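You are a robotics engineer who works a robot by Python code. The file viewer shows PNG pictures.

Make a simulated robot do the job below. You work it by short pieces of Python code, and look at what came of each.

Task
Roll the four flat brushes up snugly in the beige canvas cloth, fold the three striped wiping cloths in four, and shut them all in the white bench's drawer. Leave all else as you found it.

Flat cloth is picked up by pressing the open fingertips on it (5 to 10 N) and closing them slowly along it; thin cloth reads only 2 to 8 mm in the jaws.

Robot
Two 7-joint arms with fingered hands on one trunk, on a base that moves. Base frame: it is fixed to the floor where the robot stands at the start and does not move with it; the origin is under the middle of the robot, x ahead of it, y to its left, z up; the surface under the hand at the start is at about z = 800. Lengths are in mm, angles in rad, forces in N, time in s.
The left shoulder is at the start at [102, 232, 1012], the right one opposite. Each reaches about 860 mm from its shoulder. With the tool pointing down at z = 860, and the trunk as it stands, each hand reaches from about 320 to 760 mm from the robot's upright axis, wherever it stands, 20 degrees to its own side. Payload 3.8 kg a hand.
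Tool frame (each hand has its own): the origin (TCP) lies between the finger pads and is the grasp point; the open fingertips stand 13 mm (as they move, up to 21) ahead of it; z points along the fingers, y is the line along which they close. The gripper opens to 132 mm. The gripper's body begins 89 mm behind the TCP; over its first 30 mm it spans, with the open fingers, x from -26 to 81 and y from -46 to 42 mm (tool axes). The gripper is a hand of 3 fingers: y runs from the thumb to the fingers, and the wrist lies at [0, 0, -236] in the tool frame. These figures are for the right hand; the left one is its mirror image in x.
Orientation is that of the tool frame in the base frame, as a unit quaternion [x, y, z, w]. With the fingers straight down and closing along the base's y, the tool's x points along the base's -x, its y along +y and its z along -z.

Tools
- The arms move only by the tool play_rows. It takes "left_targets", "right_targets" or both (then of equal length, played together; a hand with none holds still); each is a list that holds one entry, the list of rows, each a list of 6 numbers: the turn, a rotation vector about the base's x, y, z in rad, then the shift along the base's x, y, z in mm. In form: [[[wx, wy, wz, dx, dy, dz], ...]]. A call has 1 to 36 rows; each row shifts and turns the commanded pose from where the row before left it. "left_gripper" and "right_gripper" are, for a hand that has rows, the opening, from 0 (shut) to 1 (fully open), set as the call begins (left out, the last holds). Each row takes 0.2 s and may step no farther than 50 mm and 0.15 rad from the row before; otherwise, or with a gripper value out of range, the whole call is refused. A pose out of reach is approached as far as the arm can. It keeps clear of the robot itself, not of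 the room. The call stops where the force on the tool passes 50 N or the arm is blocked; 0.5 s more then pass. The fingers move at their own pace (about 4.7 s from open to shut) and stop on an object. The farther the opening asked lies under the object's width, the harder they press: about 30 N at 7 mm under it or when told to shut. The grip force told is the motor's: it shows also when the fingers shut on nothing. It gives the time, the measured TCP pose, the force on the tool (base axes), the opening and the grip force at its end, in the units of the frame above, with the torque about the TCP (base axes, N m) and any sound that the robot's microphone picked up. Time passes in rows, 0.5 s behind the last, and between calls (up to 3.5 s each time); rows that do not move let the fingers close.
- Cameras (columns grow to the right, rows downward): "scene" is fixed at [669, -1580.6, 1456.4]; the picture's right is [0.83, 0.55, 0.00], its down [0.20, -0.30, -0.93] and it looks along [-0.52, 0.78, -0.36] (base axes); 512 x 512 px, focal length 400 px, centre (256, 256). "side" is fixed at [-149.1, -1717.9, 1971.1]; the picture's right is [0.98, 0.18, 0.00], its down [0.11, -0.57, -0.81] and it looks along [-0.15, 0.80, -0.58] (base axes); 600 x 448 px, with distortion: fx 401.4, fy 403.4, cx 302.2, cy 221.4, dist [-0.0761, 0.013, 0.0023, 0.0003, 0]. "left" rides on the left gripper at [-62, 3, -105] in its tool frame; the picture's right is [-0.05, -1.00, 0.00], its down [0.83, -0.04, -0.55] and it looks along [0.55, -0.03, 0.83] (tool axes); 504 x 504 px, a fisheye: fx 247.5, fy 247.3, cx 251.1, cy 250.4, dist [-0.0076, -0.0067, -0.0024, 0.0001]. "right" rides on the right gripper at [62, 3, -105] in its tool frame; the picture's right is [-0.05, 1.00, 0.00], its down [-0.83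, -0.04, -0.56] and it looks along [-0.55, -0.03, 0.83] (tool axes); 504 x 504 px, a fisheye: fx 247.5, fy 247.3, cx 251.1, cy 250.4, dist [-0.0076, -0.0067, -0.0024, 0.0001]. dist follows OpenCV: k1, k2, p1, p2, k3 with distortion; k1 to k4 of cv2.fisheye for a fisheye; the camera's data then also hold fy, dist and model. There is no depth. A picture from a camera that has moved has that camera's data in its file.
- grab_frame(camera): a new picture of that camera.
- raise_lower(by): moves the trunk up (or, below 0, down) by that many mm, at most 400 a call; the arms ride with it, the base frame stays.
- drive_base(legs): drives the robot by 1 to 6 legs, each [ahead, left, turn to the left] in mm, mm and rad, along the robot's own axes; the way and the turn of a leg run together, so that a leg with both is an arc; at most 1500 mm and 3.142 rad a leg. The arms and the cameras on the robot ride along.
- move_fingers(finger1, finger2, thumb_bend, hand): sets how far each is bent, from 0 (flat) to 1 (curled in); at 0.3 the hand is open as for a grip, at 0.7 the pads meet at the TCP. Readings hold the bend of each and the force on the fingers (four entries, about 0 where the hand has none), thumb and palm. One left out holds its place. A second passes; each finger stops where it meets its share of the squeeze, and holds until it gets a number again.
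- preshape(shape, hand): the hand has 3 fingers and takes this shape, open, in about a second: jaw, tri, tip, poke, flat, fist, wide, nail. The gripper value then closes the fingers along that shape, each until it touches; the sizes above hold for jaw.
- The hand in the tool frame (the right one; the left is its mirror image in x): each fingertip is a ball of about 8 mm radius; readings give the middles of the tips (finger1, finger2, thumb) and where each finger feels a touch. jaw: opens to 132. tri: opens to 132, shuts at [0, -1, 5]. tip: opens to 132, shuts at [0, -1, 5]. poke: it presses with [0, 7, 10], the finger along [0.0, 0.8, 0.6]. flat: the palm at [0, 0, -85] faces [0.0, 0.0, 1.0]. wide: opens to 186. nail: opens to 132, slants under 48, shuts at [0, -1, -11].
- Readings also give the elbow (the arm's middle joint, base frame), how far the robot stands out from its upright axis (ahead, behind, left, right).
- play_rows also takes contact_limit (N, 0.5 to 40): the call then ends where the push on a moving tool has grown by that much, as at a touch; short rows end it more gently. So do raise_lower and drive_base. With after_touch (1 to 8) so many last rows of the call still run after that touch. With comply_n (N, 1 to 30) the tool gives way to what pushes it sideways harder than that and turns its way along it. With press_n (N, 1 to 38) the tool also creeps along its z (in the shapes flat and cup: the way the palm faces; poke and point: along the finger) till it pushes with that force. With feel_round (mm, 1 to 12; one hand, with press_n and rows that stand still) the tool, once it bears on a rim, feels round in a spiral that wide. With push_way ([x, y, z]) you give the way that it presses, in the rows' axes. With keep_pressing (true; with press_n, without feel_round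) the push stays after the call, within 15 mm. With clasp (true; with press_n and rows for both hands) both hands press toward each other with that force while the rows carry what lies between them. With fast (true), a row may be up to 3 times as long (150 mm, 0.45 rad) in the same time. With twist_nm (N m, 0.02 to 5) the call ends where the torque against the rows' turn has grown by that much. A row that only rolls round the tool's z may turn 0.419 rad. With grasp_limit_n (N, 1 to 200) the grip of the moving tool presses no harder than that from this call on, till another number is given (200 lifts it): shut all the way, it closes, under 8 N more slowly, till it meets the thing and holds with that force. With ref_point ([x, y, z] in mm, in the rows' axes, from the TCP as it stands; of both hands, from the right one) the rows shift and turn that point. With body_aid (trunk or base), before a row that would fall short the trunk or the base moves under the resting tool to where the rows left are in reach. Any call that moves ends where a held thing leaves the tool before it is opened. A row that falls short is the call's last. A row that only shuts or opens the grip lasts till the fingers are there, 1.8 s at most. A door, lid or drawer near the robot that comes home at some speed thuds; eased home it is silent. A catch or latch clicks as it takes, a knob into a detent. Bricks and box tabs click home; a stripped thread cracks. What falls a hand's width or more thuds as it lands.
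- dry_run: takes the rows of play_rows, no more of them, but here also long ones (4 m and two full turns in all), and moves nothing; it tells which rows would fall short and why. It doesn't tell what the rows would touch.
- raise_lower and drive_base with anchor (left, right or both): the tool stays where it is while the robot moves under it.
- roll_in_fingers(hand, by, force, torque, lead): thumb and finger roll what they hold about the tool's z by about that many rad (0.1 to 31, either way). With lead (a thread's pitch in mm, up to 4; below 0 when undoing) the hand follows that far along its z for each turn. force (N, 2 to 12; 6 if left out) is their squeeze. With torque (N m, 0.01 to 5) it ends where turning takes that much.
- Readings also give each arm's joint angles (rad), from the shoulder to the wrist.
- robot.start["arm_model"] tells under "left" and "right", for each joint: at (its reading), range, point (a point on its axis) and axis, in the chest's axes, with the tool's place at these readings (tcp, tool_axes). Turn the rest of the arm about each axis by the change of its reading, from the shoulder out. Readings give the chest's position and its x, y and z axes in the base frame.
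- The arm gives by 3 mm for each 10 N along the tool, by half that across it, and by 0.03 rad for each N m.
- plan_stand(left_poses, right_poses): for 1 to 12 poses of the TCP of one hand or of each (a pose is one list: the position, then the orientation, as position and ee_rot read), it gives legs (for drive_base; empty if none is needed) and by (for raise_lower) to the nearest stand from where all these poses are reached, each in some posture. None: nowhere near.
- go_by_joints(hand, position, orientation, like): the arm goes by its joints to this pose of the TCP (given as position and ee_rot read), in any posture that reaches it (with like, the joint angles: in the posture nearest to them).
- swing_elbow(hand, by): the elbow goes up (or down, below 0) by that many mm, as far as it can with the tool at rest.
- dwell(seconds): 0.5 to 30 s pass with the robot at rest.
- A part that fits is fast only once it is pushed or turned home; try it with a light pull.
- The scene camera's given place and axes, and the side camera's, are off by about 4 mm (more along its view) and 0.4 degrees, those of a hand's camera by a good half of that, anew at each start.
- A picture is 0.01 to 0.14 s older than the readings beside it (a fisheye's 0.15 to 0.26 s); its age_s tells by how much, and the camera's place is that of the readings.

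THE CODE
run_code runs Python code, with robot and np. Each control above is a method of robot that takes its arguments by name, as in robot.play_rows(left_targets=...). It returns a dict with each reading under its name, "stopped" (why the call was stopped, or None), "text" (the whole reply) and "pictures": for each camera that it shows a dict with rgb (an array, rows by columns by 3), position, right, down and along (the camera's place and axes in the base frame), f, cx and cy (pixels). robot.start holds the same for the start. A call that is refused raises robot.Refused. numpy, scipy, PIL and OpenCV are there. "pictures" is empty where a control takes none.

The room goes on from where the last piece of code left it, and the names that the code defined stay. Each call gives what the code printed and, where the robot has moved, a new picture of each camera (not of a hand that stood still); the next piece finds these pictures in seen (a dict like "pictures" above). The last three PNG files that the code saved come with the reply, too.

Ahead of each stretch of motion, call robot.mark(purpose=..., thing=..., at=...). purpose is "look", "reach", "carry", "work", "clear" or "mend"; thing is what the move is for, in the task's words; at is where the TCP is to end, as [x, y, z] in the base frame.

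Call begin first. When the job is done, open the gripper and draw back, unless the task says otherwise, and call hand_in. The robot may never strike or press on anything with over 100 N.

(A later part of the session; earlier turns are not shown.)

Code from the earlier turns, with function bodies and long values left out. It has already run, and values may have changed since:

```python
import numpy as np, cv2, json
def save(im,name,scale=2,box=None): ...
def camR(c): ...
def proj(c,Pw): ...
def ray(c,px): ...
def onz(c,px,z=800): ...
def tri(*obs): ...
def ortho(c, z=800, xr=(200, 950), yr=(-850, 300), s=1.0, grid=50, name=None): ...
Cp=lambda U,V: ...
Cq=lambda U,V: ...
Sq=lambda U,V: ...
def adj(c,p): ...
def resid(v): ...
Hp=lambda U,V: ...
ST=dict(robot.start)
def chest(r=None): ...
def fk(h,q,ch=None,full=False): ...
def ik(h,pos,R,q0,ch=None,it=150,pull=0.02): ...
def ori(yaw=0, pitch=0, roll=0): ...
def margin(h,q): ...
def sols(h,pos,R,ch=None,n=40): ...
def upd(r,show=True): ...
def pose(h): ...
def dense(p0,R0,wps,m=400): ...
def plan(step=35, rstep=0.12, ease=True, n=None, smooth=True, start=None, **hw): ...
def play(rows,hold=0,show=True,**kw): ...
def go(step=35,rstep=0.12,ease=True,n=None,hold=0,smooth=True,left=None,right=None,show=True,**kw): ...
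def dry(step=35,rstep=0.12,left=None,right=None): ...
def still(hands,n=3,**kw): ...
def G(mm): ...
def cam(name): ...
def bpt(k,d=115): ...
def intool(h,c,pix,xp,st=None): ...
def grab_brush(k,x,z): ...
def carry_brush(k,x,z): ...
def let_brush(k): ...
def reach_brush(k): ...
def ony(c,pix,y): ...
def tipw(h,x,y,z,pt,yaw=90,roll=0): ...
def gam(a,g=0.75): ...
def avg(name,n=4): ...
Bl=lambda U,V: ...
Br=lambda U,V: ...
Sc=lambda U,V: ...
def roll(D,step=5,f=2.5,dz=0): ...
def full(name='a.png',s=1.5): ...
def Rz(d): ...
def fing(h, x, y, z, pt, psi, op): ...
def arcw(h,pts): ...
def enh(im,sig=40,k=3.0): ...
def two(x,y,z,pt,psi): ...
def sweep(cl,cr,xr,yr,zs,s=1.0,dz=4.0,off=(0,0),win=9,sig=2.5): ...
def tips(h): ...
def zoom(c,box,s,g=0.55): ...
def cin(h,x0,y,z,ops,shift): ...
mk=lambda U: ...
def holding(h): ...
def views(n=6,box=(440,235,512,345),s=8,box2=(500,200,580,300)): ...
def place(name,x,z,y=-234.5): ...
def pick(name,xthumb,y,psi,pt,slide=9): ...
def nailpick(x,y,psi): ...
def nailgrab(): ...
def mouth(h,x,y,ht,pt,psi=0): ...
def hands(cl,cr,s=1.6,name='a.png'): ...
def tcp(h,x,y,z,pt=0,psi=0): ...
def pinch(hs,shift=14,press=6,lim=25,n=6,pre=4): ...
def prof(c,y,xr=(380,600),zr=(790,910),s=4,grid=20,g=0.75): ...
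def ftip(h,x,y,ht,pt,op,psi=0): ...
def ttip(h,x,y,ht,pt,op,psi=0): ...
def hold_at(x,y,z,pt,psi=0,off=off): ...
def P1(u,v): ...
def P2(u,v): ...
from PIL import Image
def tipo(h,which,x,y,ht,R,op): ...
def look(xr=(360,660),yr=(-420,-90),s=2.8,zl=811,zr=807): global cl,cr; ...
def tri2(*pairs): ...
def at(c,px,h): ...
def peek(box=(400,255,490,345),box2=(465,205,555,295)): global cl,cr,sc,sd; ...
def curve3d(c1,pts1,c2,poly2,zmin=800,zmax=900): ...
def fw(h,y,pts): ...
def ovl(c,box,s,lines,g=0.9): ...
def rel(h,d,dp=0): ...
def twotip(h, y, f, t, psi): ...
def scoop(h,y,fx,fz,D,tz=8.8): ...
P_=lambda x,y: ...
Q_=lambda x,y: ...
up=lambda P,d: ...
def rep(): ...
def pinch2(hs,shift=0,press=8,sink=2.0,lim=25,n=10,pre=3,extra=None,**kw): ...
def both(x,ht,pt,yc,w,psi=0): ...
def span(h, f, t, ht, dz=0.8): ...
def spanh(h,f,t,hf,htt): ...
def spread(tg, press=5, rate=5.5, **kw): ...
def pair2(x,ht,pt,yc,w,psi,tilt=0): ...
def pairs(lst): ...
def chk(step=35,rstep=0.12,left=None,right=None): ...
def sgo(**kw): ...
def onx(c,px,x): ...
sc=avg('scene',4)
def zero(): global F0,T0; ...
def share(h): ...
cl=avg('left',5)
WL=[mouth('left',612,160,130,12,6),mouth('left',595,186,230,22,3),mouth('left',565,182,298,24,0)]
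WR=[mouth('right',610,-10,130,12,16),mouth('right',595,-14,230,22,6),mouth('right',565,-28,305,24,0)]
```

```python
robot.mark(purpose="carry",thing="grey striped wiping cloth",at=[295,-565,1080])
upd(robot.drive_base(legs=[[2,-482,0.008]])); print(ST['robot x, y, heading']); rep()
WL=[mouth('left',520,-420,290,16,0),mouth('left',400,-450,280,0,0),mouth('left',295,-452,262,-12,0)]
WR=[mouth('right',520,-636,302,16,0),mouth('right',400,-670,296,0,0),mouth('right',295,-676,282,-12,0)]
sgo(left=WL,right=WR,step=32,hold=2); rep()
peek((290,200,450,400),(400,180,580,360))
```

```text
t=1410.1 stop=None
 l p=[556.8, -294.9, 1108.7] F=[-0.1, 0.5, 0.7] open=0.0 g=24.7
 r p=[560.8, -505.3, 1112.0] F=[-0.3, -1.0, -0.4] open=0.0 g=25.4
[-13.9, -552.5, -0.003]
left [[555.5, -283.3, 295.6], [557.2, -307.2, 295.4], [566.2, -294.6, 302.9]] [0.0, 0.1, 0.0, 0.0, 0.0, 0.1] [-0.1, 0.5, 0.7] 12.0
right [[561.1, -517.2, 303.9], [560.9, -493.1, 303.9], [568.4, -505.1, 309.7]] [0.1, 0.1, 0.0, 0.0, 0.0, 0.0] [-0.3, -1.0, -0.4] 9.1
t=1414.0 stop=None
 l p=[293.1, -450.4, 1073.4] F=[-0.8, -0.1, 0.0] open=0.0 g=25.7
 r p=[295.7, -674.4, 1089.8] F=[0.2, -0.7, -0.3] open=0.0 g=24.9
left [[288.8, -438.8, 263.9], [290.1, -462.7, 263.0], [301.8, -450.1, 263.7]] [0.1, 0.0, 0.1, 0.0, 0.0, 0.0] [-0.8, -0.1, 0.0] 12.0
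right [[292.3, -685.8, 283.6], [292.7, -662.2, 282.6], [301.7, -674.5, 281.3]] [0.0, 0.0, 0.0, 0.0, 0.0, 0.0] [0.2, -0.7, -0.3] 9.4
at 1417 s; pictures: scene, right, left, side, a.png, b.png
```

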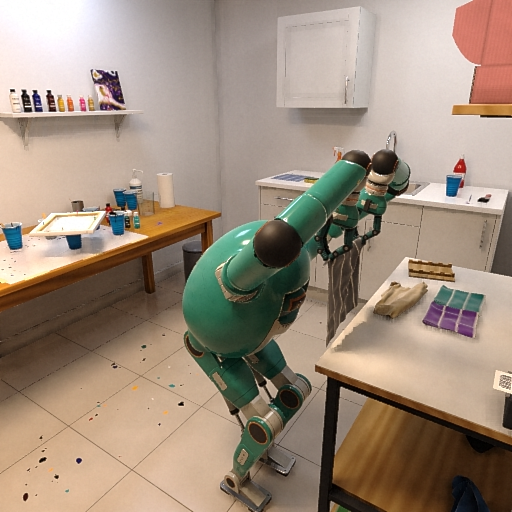

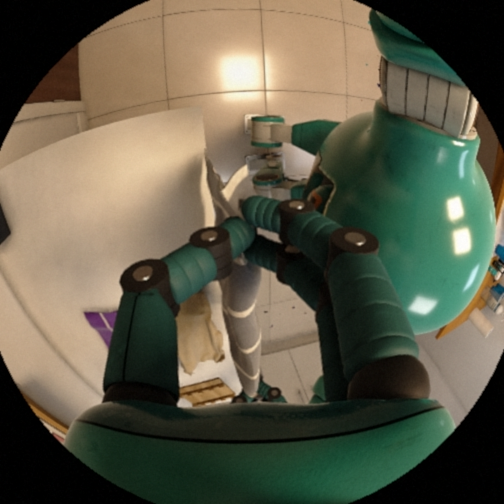

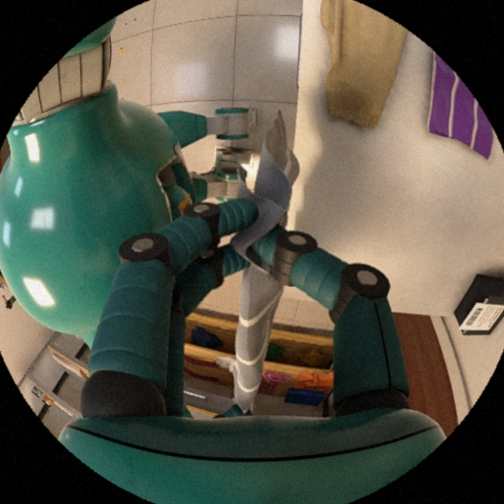

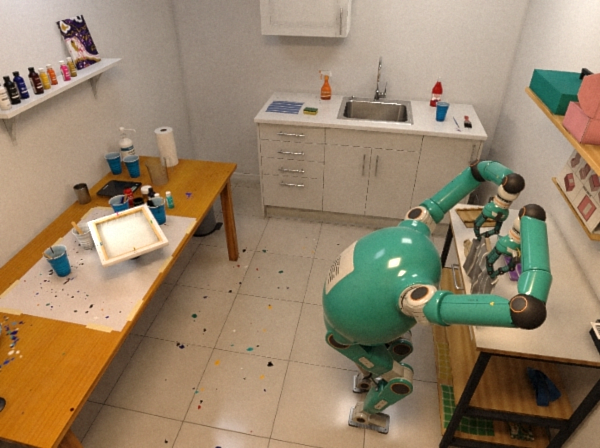

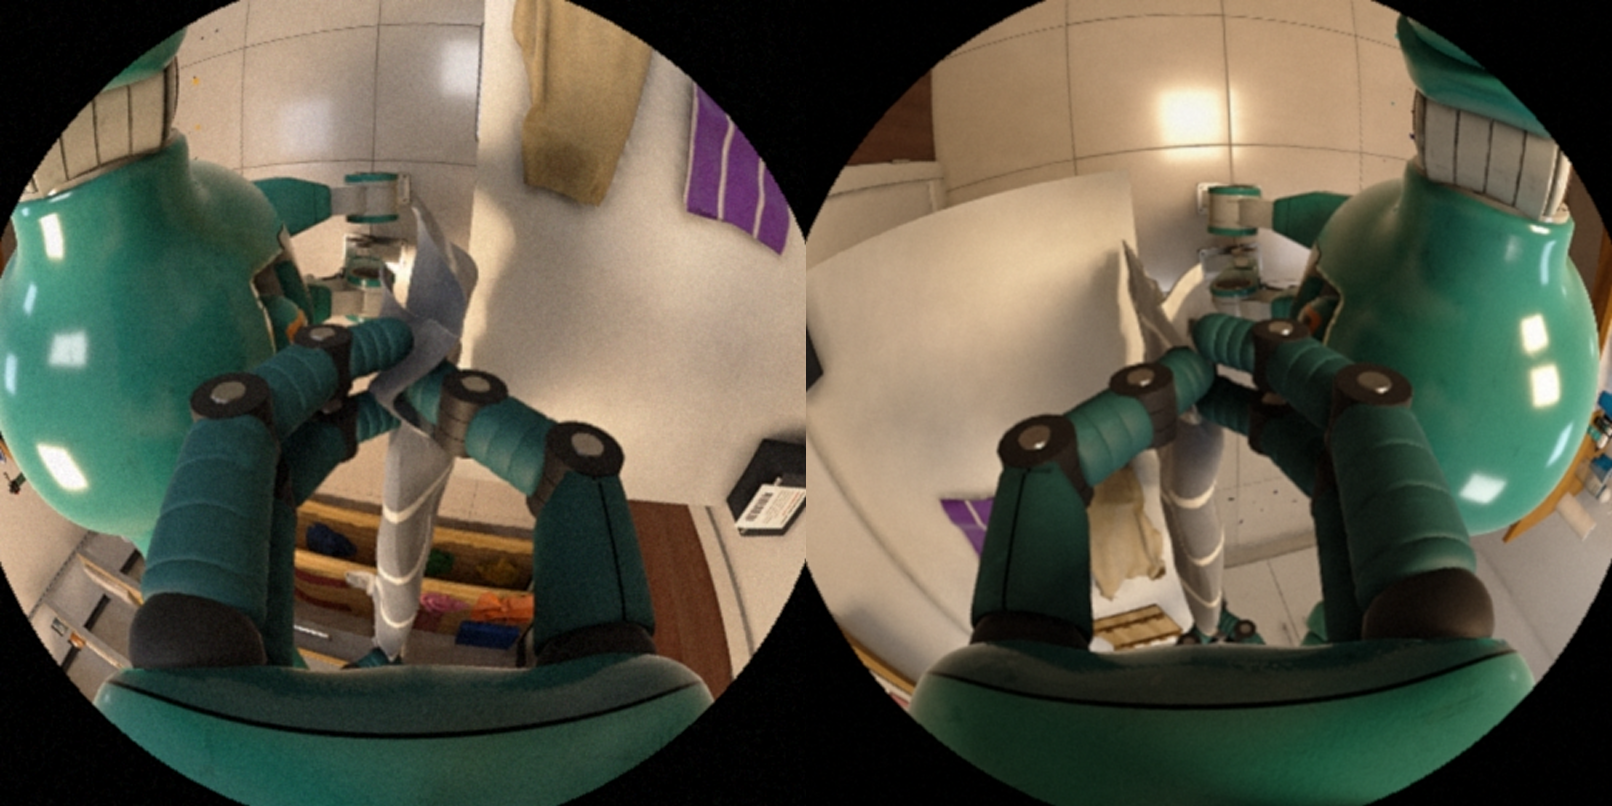

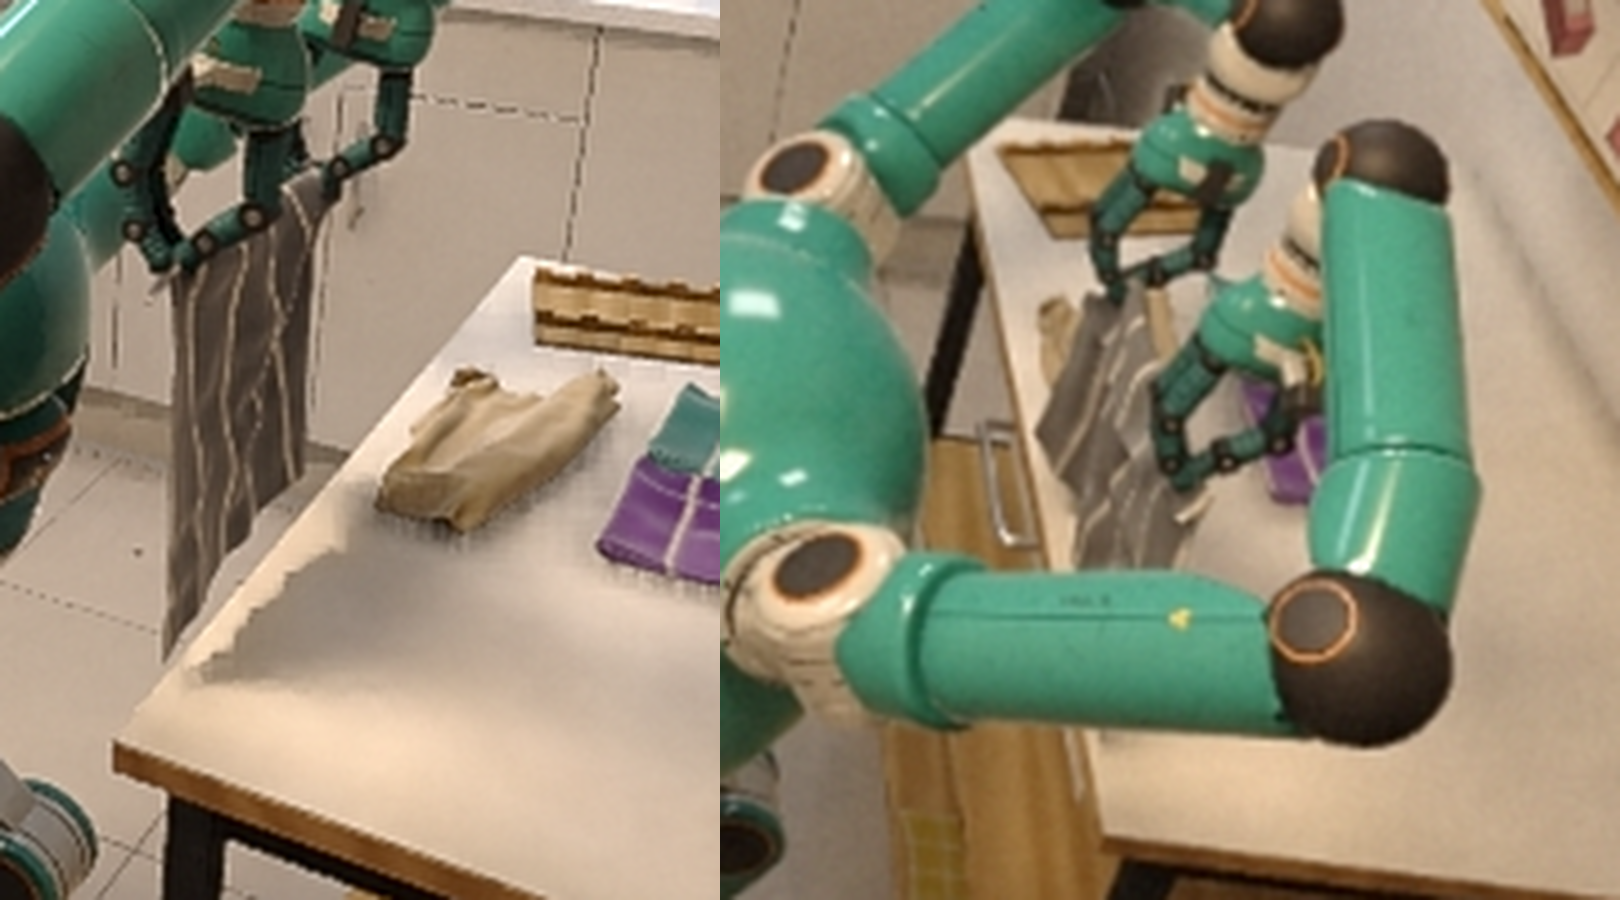

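```python
print(onx(sc,(290+164/4.5-0.5,200+660/4.5-0.5),305),onx(sc,(290+303/4.5-0.5,200+478/4.5-0.5),285))
robot.mark(purpose="work",thing="grey striped wiping cloth",at=[570,-567,830])
yl,yr=-451,-683
WL=[mouth('left',277,yl,240,-15),mouth('left',280,yl,185,-15),mouth('left',338,yl,145,-18),mouth('left',442,yl,72,-20),mouth('left',560,yl,22,-15)]
WR=[mouth('right',275,yr,265,-15),mouth('right',278,yr,210,-15),mouth('right',342,yr,166,-18),mouth('right',458,yr,87,-20),mouth('right',585,yr,24,-15)]
sgo(left=WL,right=WR,step=24,hold=1); rep()
look((290,680),(-780,-340),2,807.5,803.5)
```

```text
[ 305.         -681.63891335  824.12172743] [ 285.         -382.29621514  811.49319397]
t=1420.9 stop=None
 l p=[558.3, -451.3, 833.9] F=[-0.4, -1.0, 0.3] open=0.0 g=25.1
 r p=[586.5, -682.5, 831.4] F=[-0.1, 0.0, -0.2] open=0.0 g=25.2
left [[553.9, -439.7, 24.8], [555.0, -463.6, 23.9], [566.8, -451.0, 24.0]] [0.1, 0.1, 0.0, 0.1, 0.0, 0.1] [-0.4, -1.0, 0.3] 12.0
right [[582.8, -693.9, 25.5], [583.3, -670.3, 24.4], [592.2, -682.6, 22.6]] [0.0, 0.0, 0.0, 0.1, 0.1, 0.0] [-0.1, 0.0, -0.2] 9.4
at 1421 s; pictures: scene, right, left, side, a.png, c.png
```

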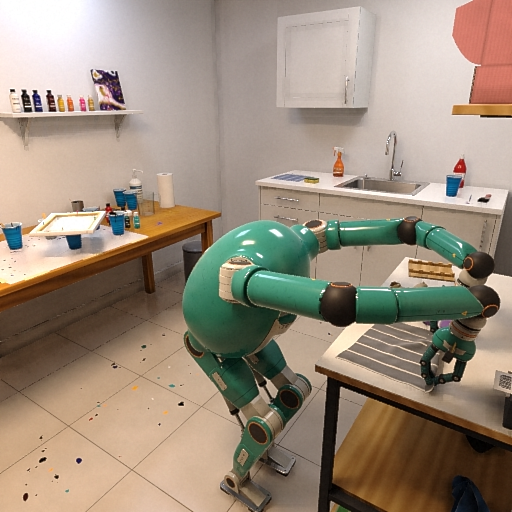

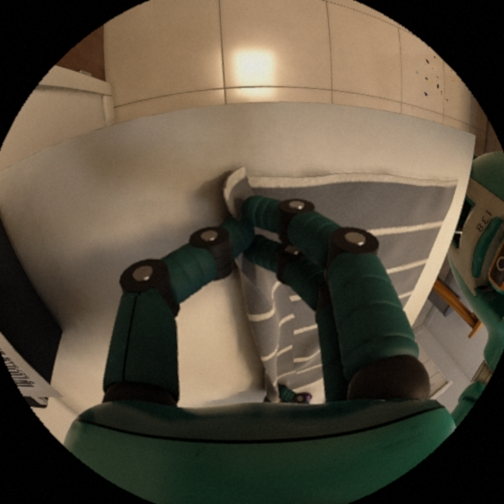

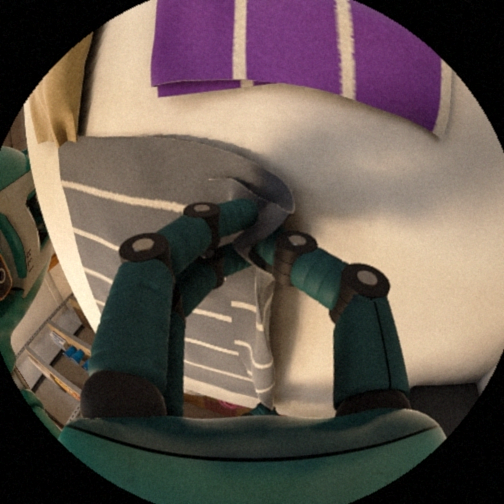

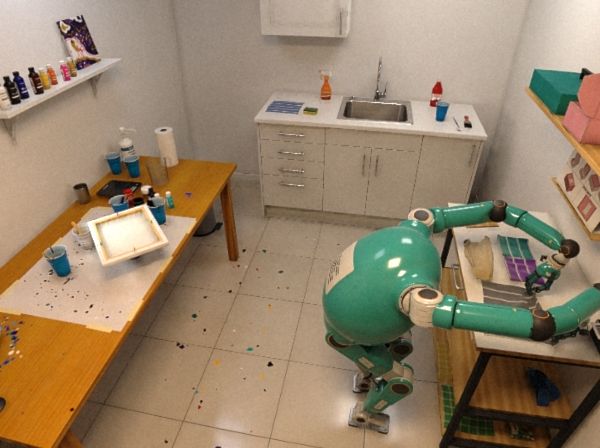

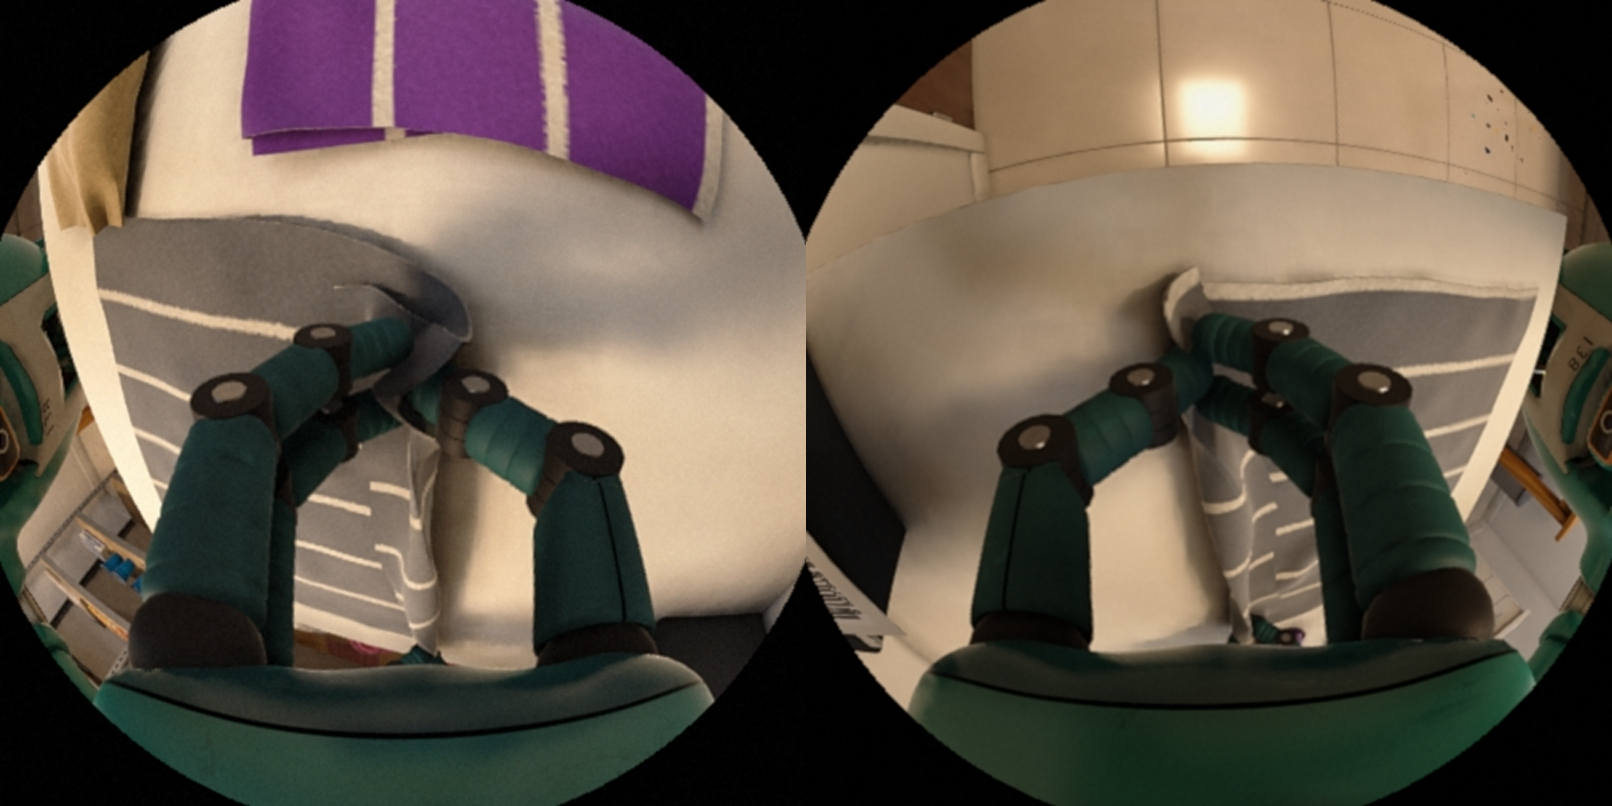

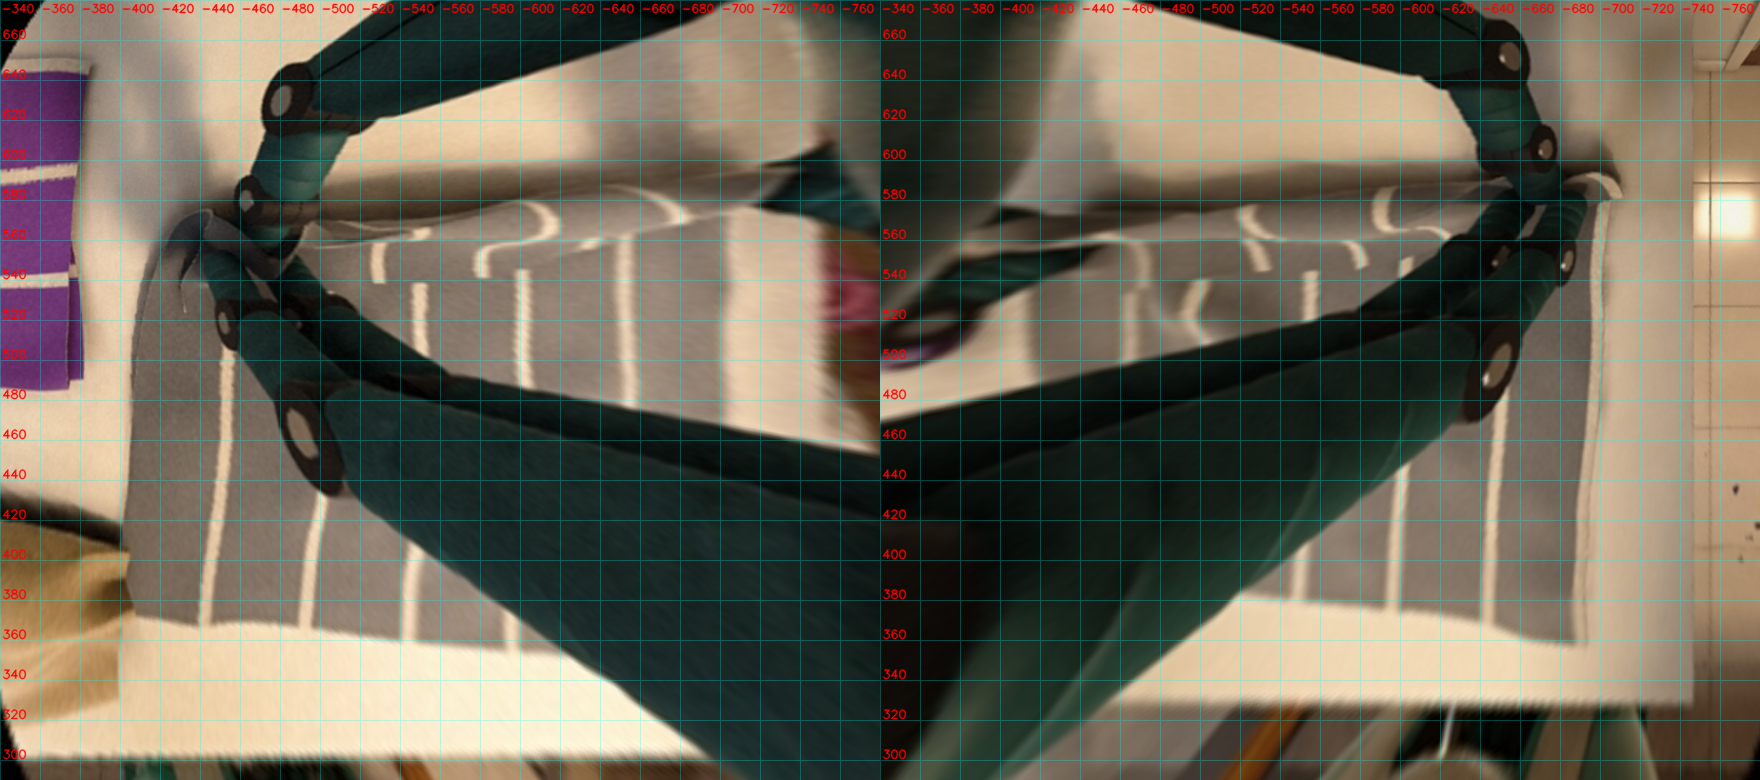

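```python
robot.mark(purpose="work",thing="grey striped wiping cloth",at=[630,-585,835])
sgo(left=[mouth('left',566,yl-18,22,-12)],right=[mouth('right',593,yr-18,24,-12)],n=3,ease=False,show=False)
yl2,yr2=yl-18,yr-18
sgo(left=[mouth('left',575,yl2,22,-7),mouth('left',586,yl2+2,21,-3)],right=[mouth('right',601,yr2,24,-7),mouth('right',610,yr2-2,23,-3)],n=7,ease=False,left_gripper=G(36),right_gripper=G(36),show=False); print(ST['stopped']); rep()
sgo(left=[mouth('left',626,yl2+6,20,0),mouth('left',645,yl2+6,40,0),mouth('left',612,yl2+10,78,0),mouth('left',535,-445,78,0,-6)],
    right=[mouth('right',638,yr2-3,22,0),mouth('right',652,yr2-3,42,0),mouth('right',612,yr2+5,78,0),mouth('right',505,-685,78,0,-6)],step=22,hold=1)
look((310,700),(-780,-340),2,807.5,803.5)
```

```text
None
left [[559.7, -456.0, 23.0], [560.7, -479.4, 23.3], [613.6, -467.7, 21.3]] [0.0, 0.0, 0.0, 0.1, 0.0, 0.0] [-0.3, 0.2, 0.4] 53.4
right [[583.5, -714.9, 25.1], [583.3, -691.6, 23.8], [636.8, -701.9, 22.8]] [0.0, 0.0, 0.0, 0.0, 0.0, 0.1] [0.0, -0.7, -0.2] 53.5
t=1426.7 stop=None
 l p=[531.9, -444.8, 889.8] F=[-0.1, -0.2, 0.9] open=37.6 g=0.1
 r p=[505.3, -685.2, 885.4] F=[0.0, -0.8, -0.3] open=37.1 g=0.1
at 1427 s; pictures: scene, right, left, side, a.png, c.png
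```

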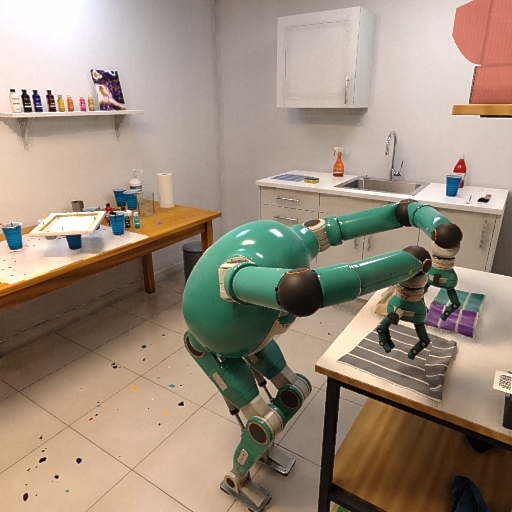

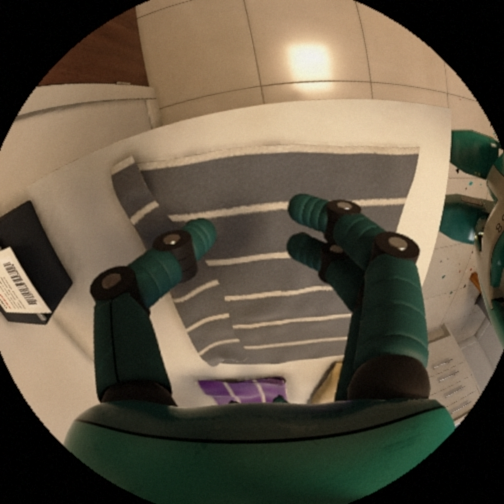

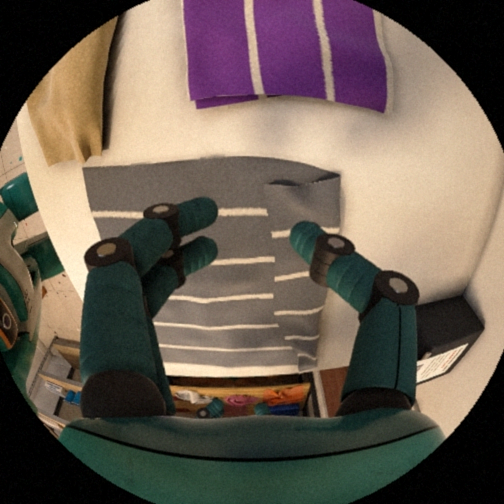

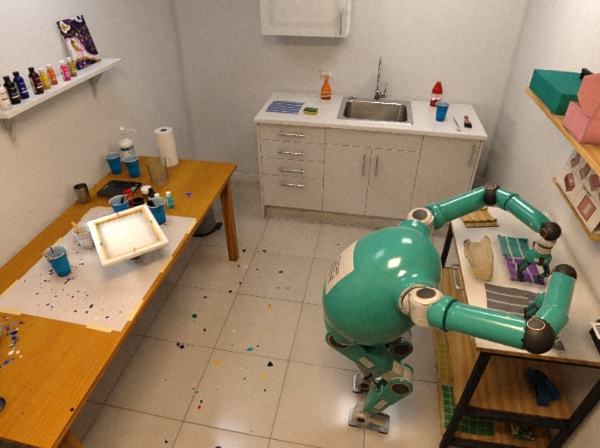

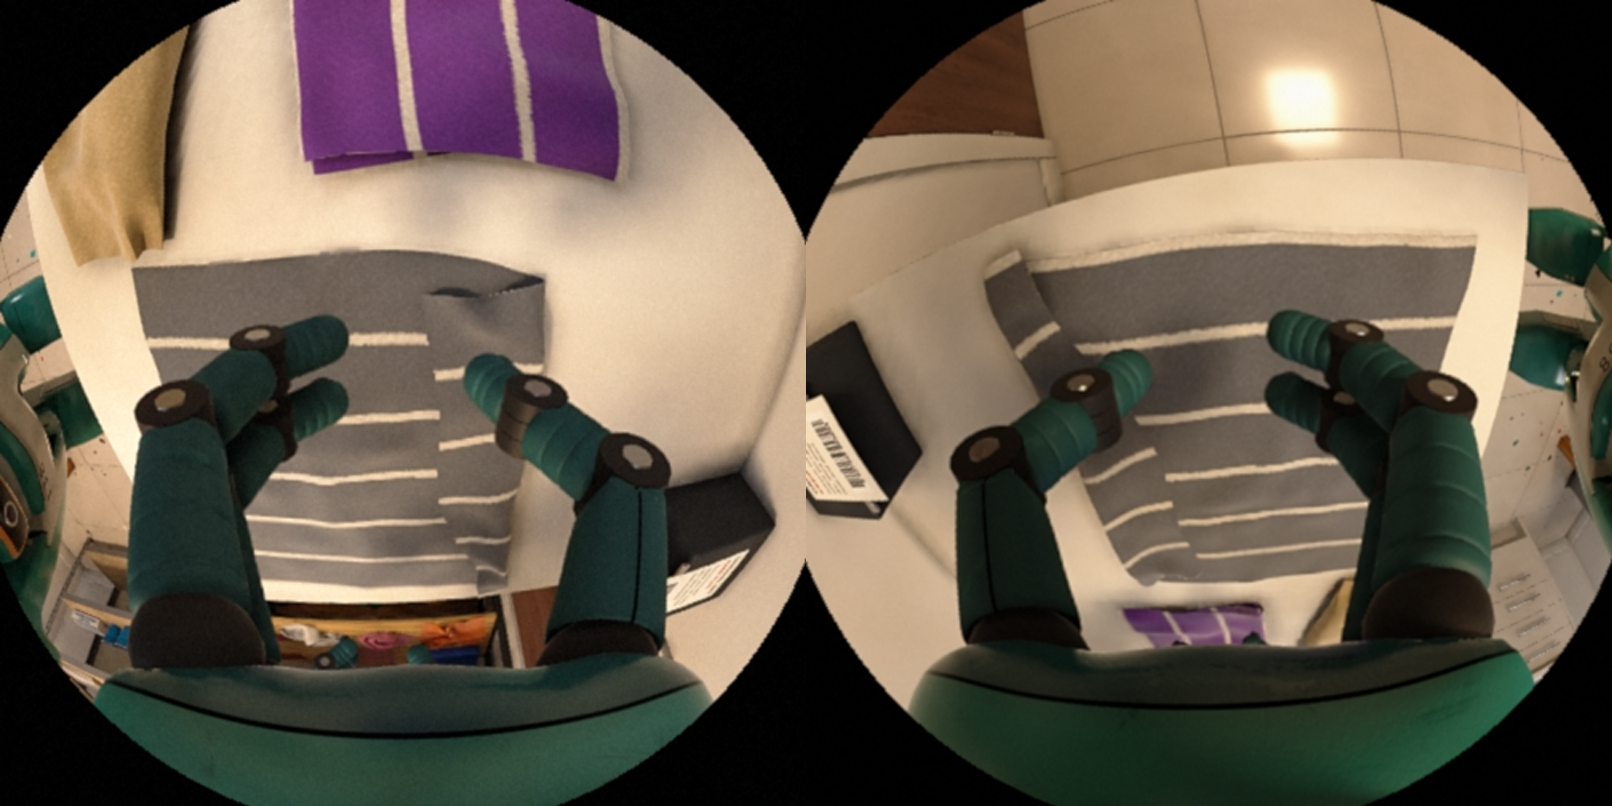

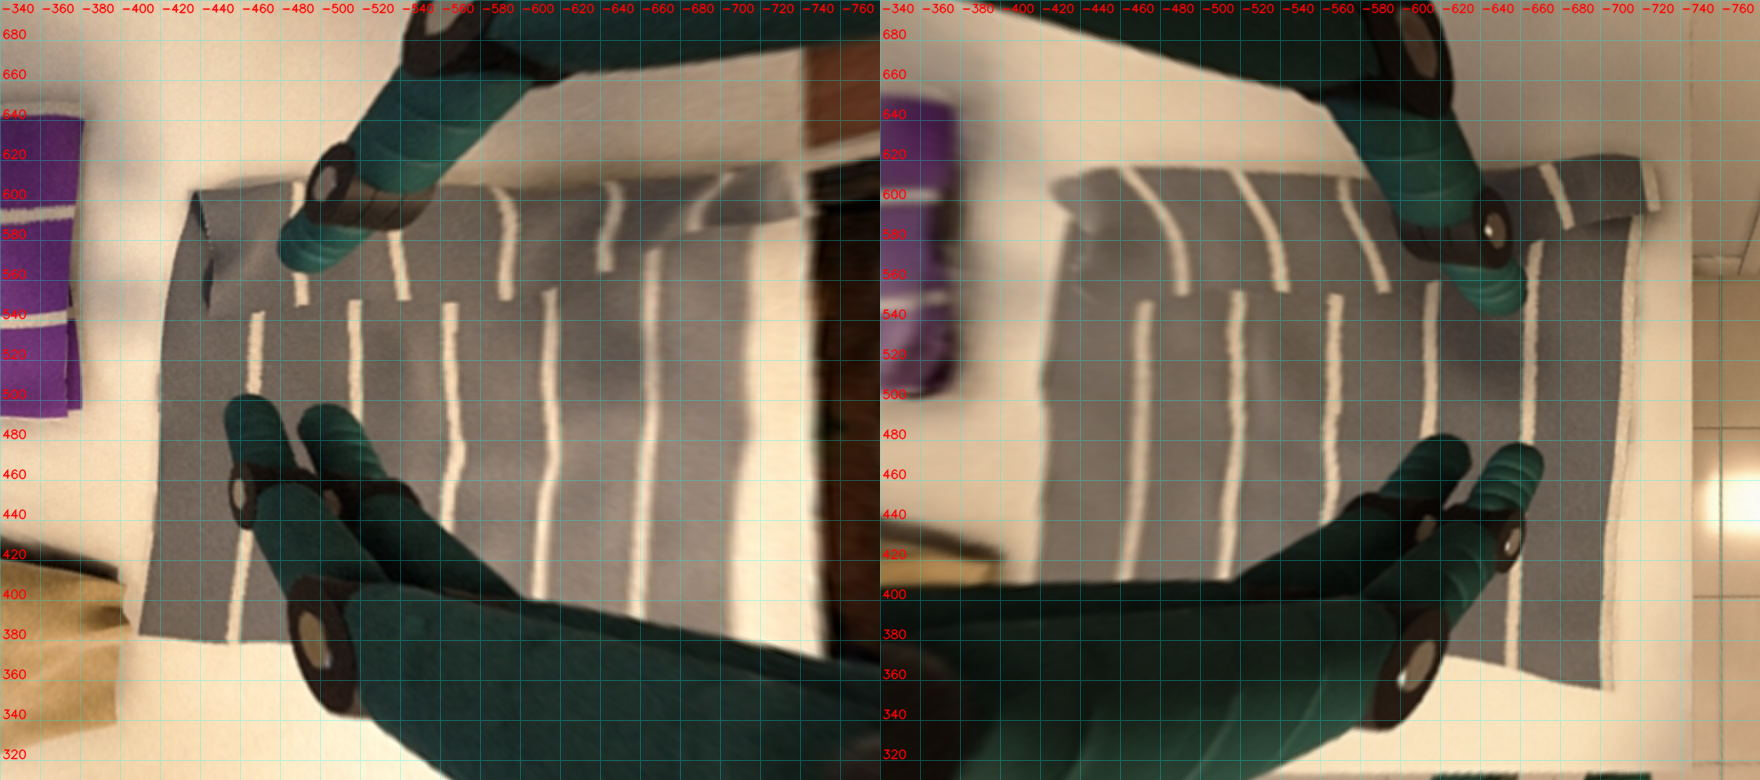

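```python
robot.mark(purpose="work",thing="grey striped wiping cloth",at=[540,-565,820])
op=37
WL=[ttip('left',531,-450,30,-6,op,-4),ttip('left',533,-451,11.0,-6,op,-4),ttip('left',556,-452,10.8,-6,op,-4),ttip('left',582,-453,11.5,-6,op,-4),ttip('left',574,-451,26,-3,op,-4)]
Rr=mouth('right',502,-690,26,0.5,-4); R0=pose('right')
WR=[mouth('right',503,-688,50,0.3,-5),mouth('right',502,-689,40,0.4,-4),mouth('right',502,-690,33,0.5,-4),mouth('right',502,-690,29,0.5,-4),Rr]
sgo(left=WL,right=WR,step=12,hold=1); rep()
look((310,700),(-780,-340),2,807.5,803.5)
```

```text
t=1430.2 stop=None
 l p=[544.1, -449.5, 838.3] F=[-0.3, 0.1, 0.6] open=37.2 g=0.0
 r p=[502.0, -690.2, 833.8] F=[0.0, -0.6, -0.2] open=37.1 g=0.1
left [[521.5, -436.1, 28.5], [520.9, -459.5, 28.8], [574.5, -451.7, 26.6]] [0.1, 0.0, 0.0, 0.1, 0.0, 0.0] [-0.3, 0.1, 0.6] 53.4
right [[475.7, -700.1, 26.3], [477.2, -676.9, 25.0], [529.1, -692.2, 27.3]] [0.0, 0.0, 0.0, 0.0, 0.0, 0.0] [0.0, -0.6, -0.2] 52.8
at 1430 s; pictures: scene, right, left, side, a.png, c.png
```

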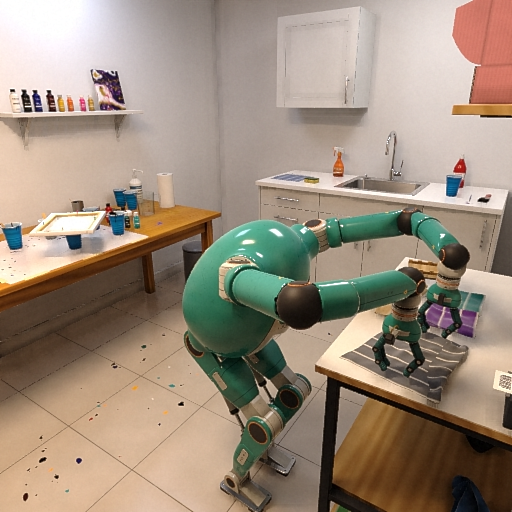

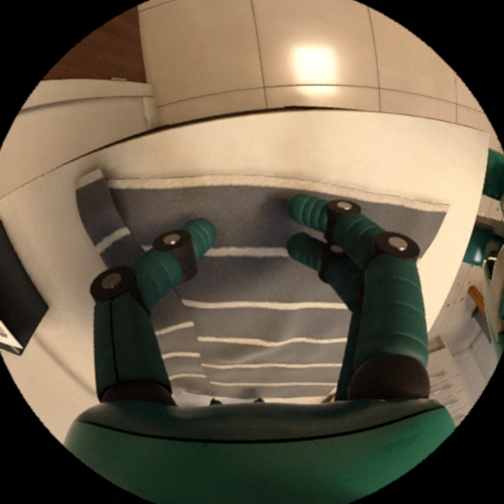

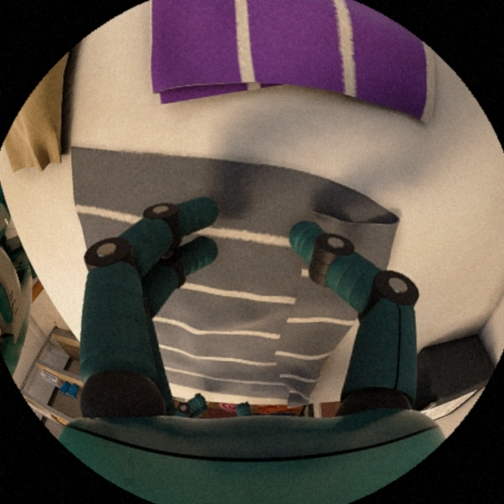

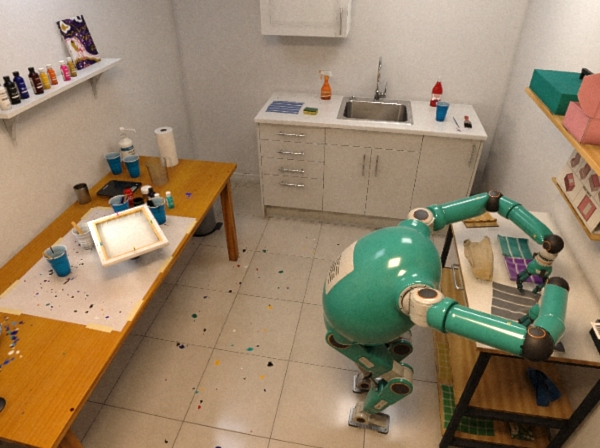

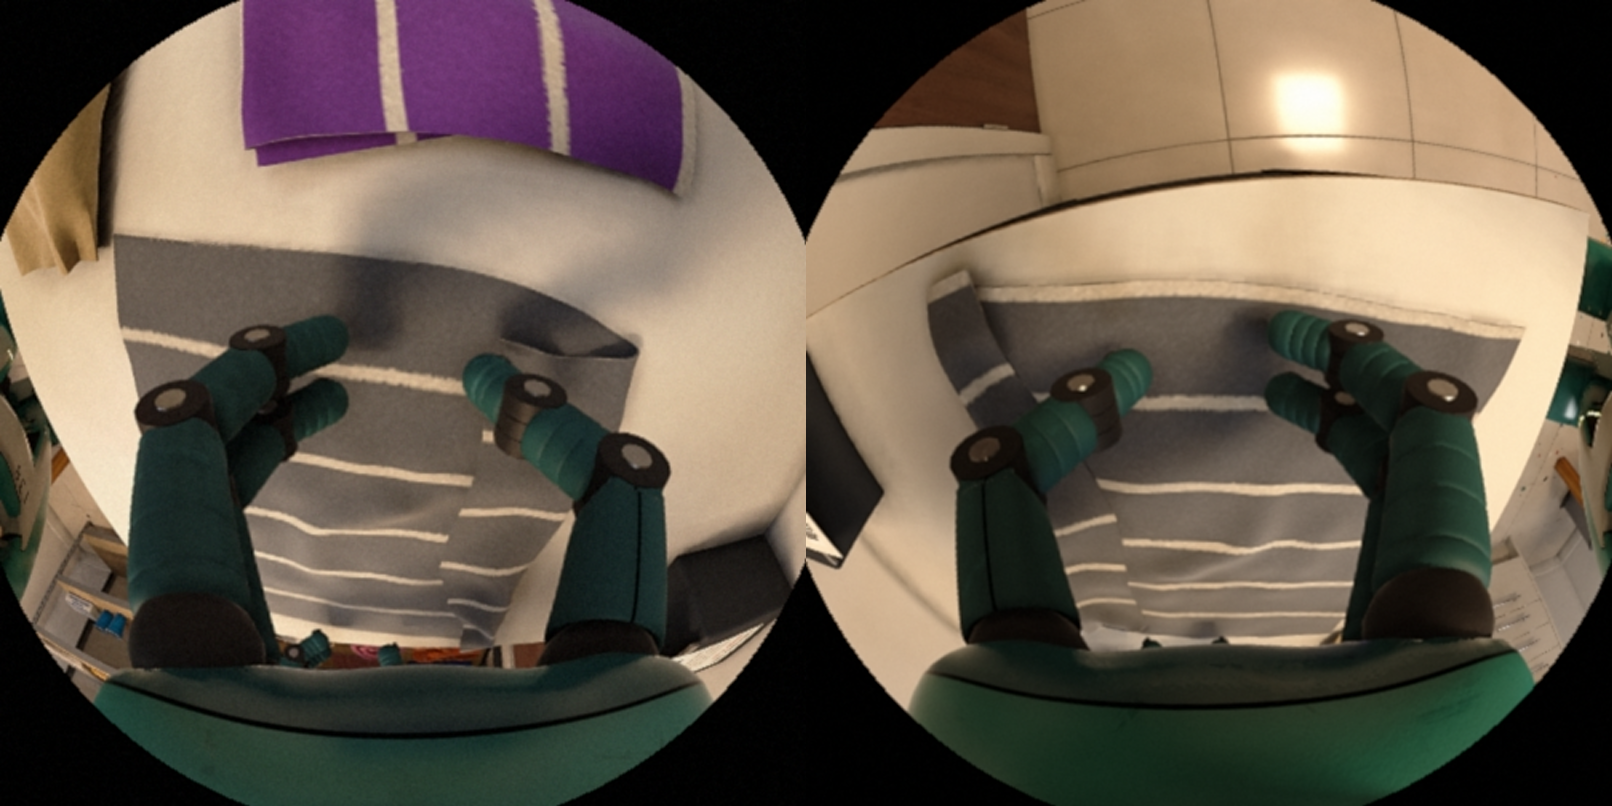

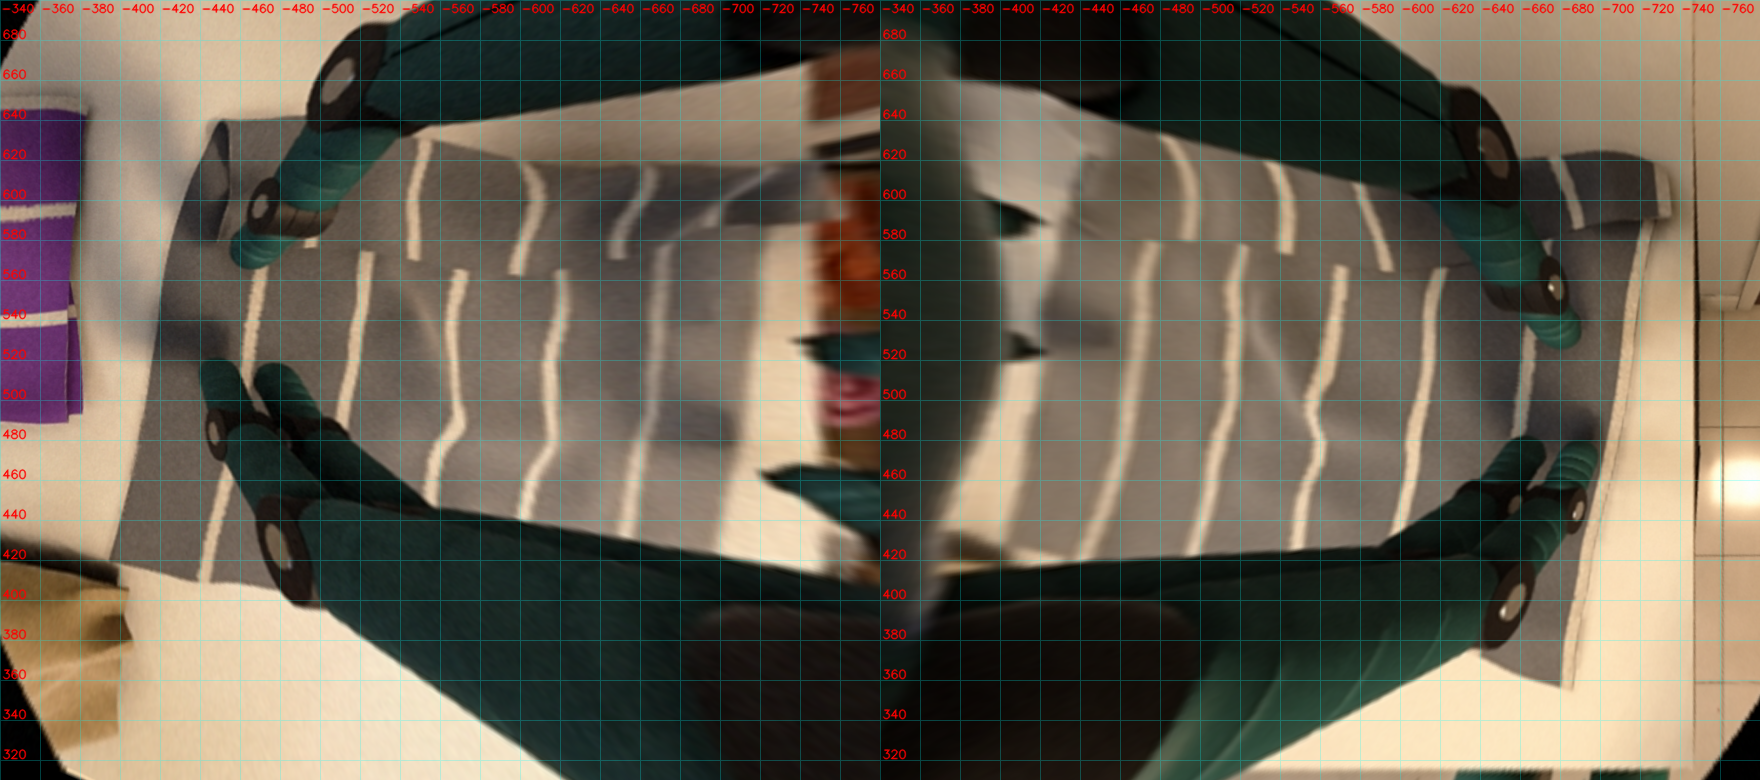

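```python
robot.mark(purpose="reach",thing="grey striped wiping cloth",at=[533,-567,815])
sgo(left=[mouth('left',562,-446,24,0,-9),mouth('left',563.7,-446,17,0,-10)],right=[mouth('right',502,-688,21,0.5,-8),mouth('right',502,-688,17,0.6,-10)],n=4,left_gripper=G(30),show=False); print(ST['left_opening'])
sgo(left=[mouth('left',563.7,-446,10.7,0,-10)],right=[mouth('right',502,-688,10.5,0.6,-10)],n=2,ease=False,show=False); rep()
robot.mark(purpose="work",thing="grey striped wiping cloth",at=[533,-570,865])
pinch2(['left','right'],shift=0,pre=4)
if min(holding('left'),holding('right'))>6:
    L=pose('left');R_=pose('right')
    go(left=[(L[0]+[0,-8,60],L[1])],right=[(R_[0]+[3,-6,60],R_[1])],step=14)
rep()
look((330,720),(-780,-340),2,807.5,803.5)
```

```text
30.8
left [[543.6, -431.0, 10.9], [539.0, -453.6, 11.2], [587.3, -450.3, 11.9]] [0.0, 0.0, 0.1, 0.0, 0.0, 0.1] [-0.5, 0.4, 1.4] 46.8
right [[474.4, -694.8, 10.1], [478.3, -671.8, 8.8], [528.4, -692.0, 11.3]] [0.0, 0.0, 0.0, 0.0, 0.0, 0.1] [0.0, -0.6, -0.2] 52.8
left pressed [[544.0, -430.9, 9.9], [539.4, -453.5, 10.2], [587.8, -450.2, 11.2]] [0.2, 1.4, 8.2]
right pressed [[474.1, -694.6, 8.7], [478.6, -671.4, 7.5], [528.1, -691.8, 9.9]] [-0.6, -2.1, 9.5]
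left holding 13.9 open 0.0 F [-0.1, -0.9, 10.4] [[-12.3, 3.6, 5.3], [12.3, 2.6, 6.2], [-0.2, -10.8, 4.2]]
right holding 10.8 open 0.0 F [1.0, 0.4, 10.3] [[12.0, 4.1, 3.8], [-11.3, 6.9, 5.1], [-0.5, -5.3, 3.7]]
t=1439.9 stop=None
 l p=[560.5, -454.1, 875.6] F=[-0.5, -1.5, 0.8] open=0.0 g=25.1
 r p=[505.6, -693.3, 870.3] F=[0.5, 0.4, -0.4] open=0.0 g=25.4
left [[562.1, -441.4, 63.7], [558.8, -465.8, 62.8], [574.2, -455.8, 64.8]] [0.0, 0.1, 0.1, 0.0, 0.0, 0.0] [-0.5, -1.5, 0.8] 13.9
right [[499.6, -702.9, 64.9], [500.8, -681.0, 62.5], [510.9, -693.7, 63.9]] [0.1, 0.0, 0.1, 0.0, 0.0, 0.0] [0.5, 0.4, -0.4] 10.9
at 1440 s; pictures: scene, right, left, side, a.png, c.png
```

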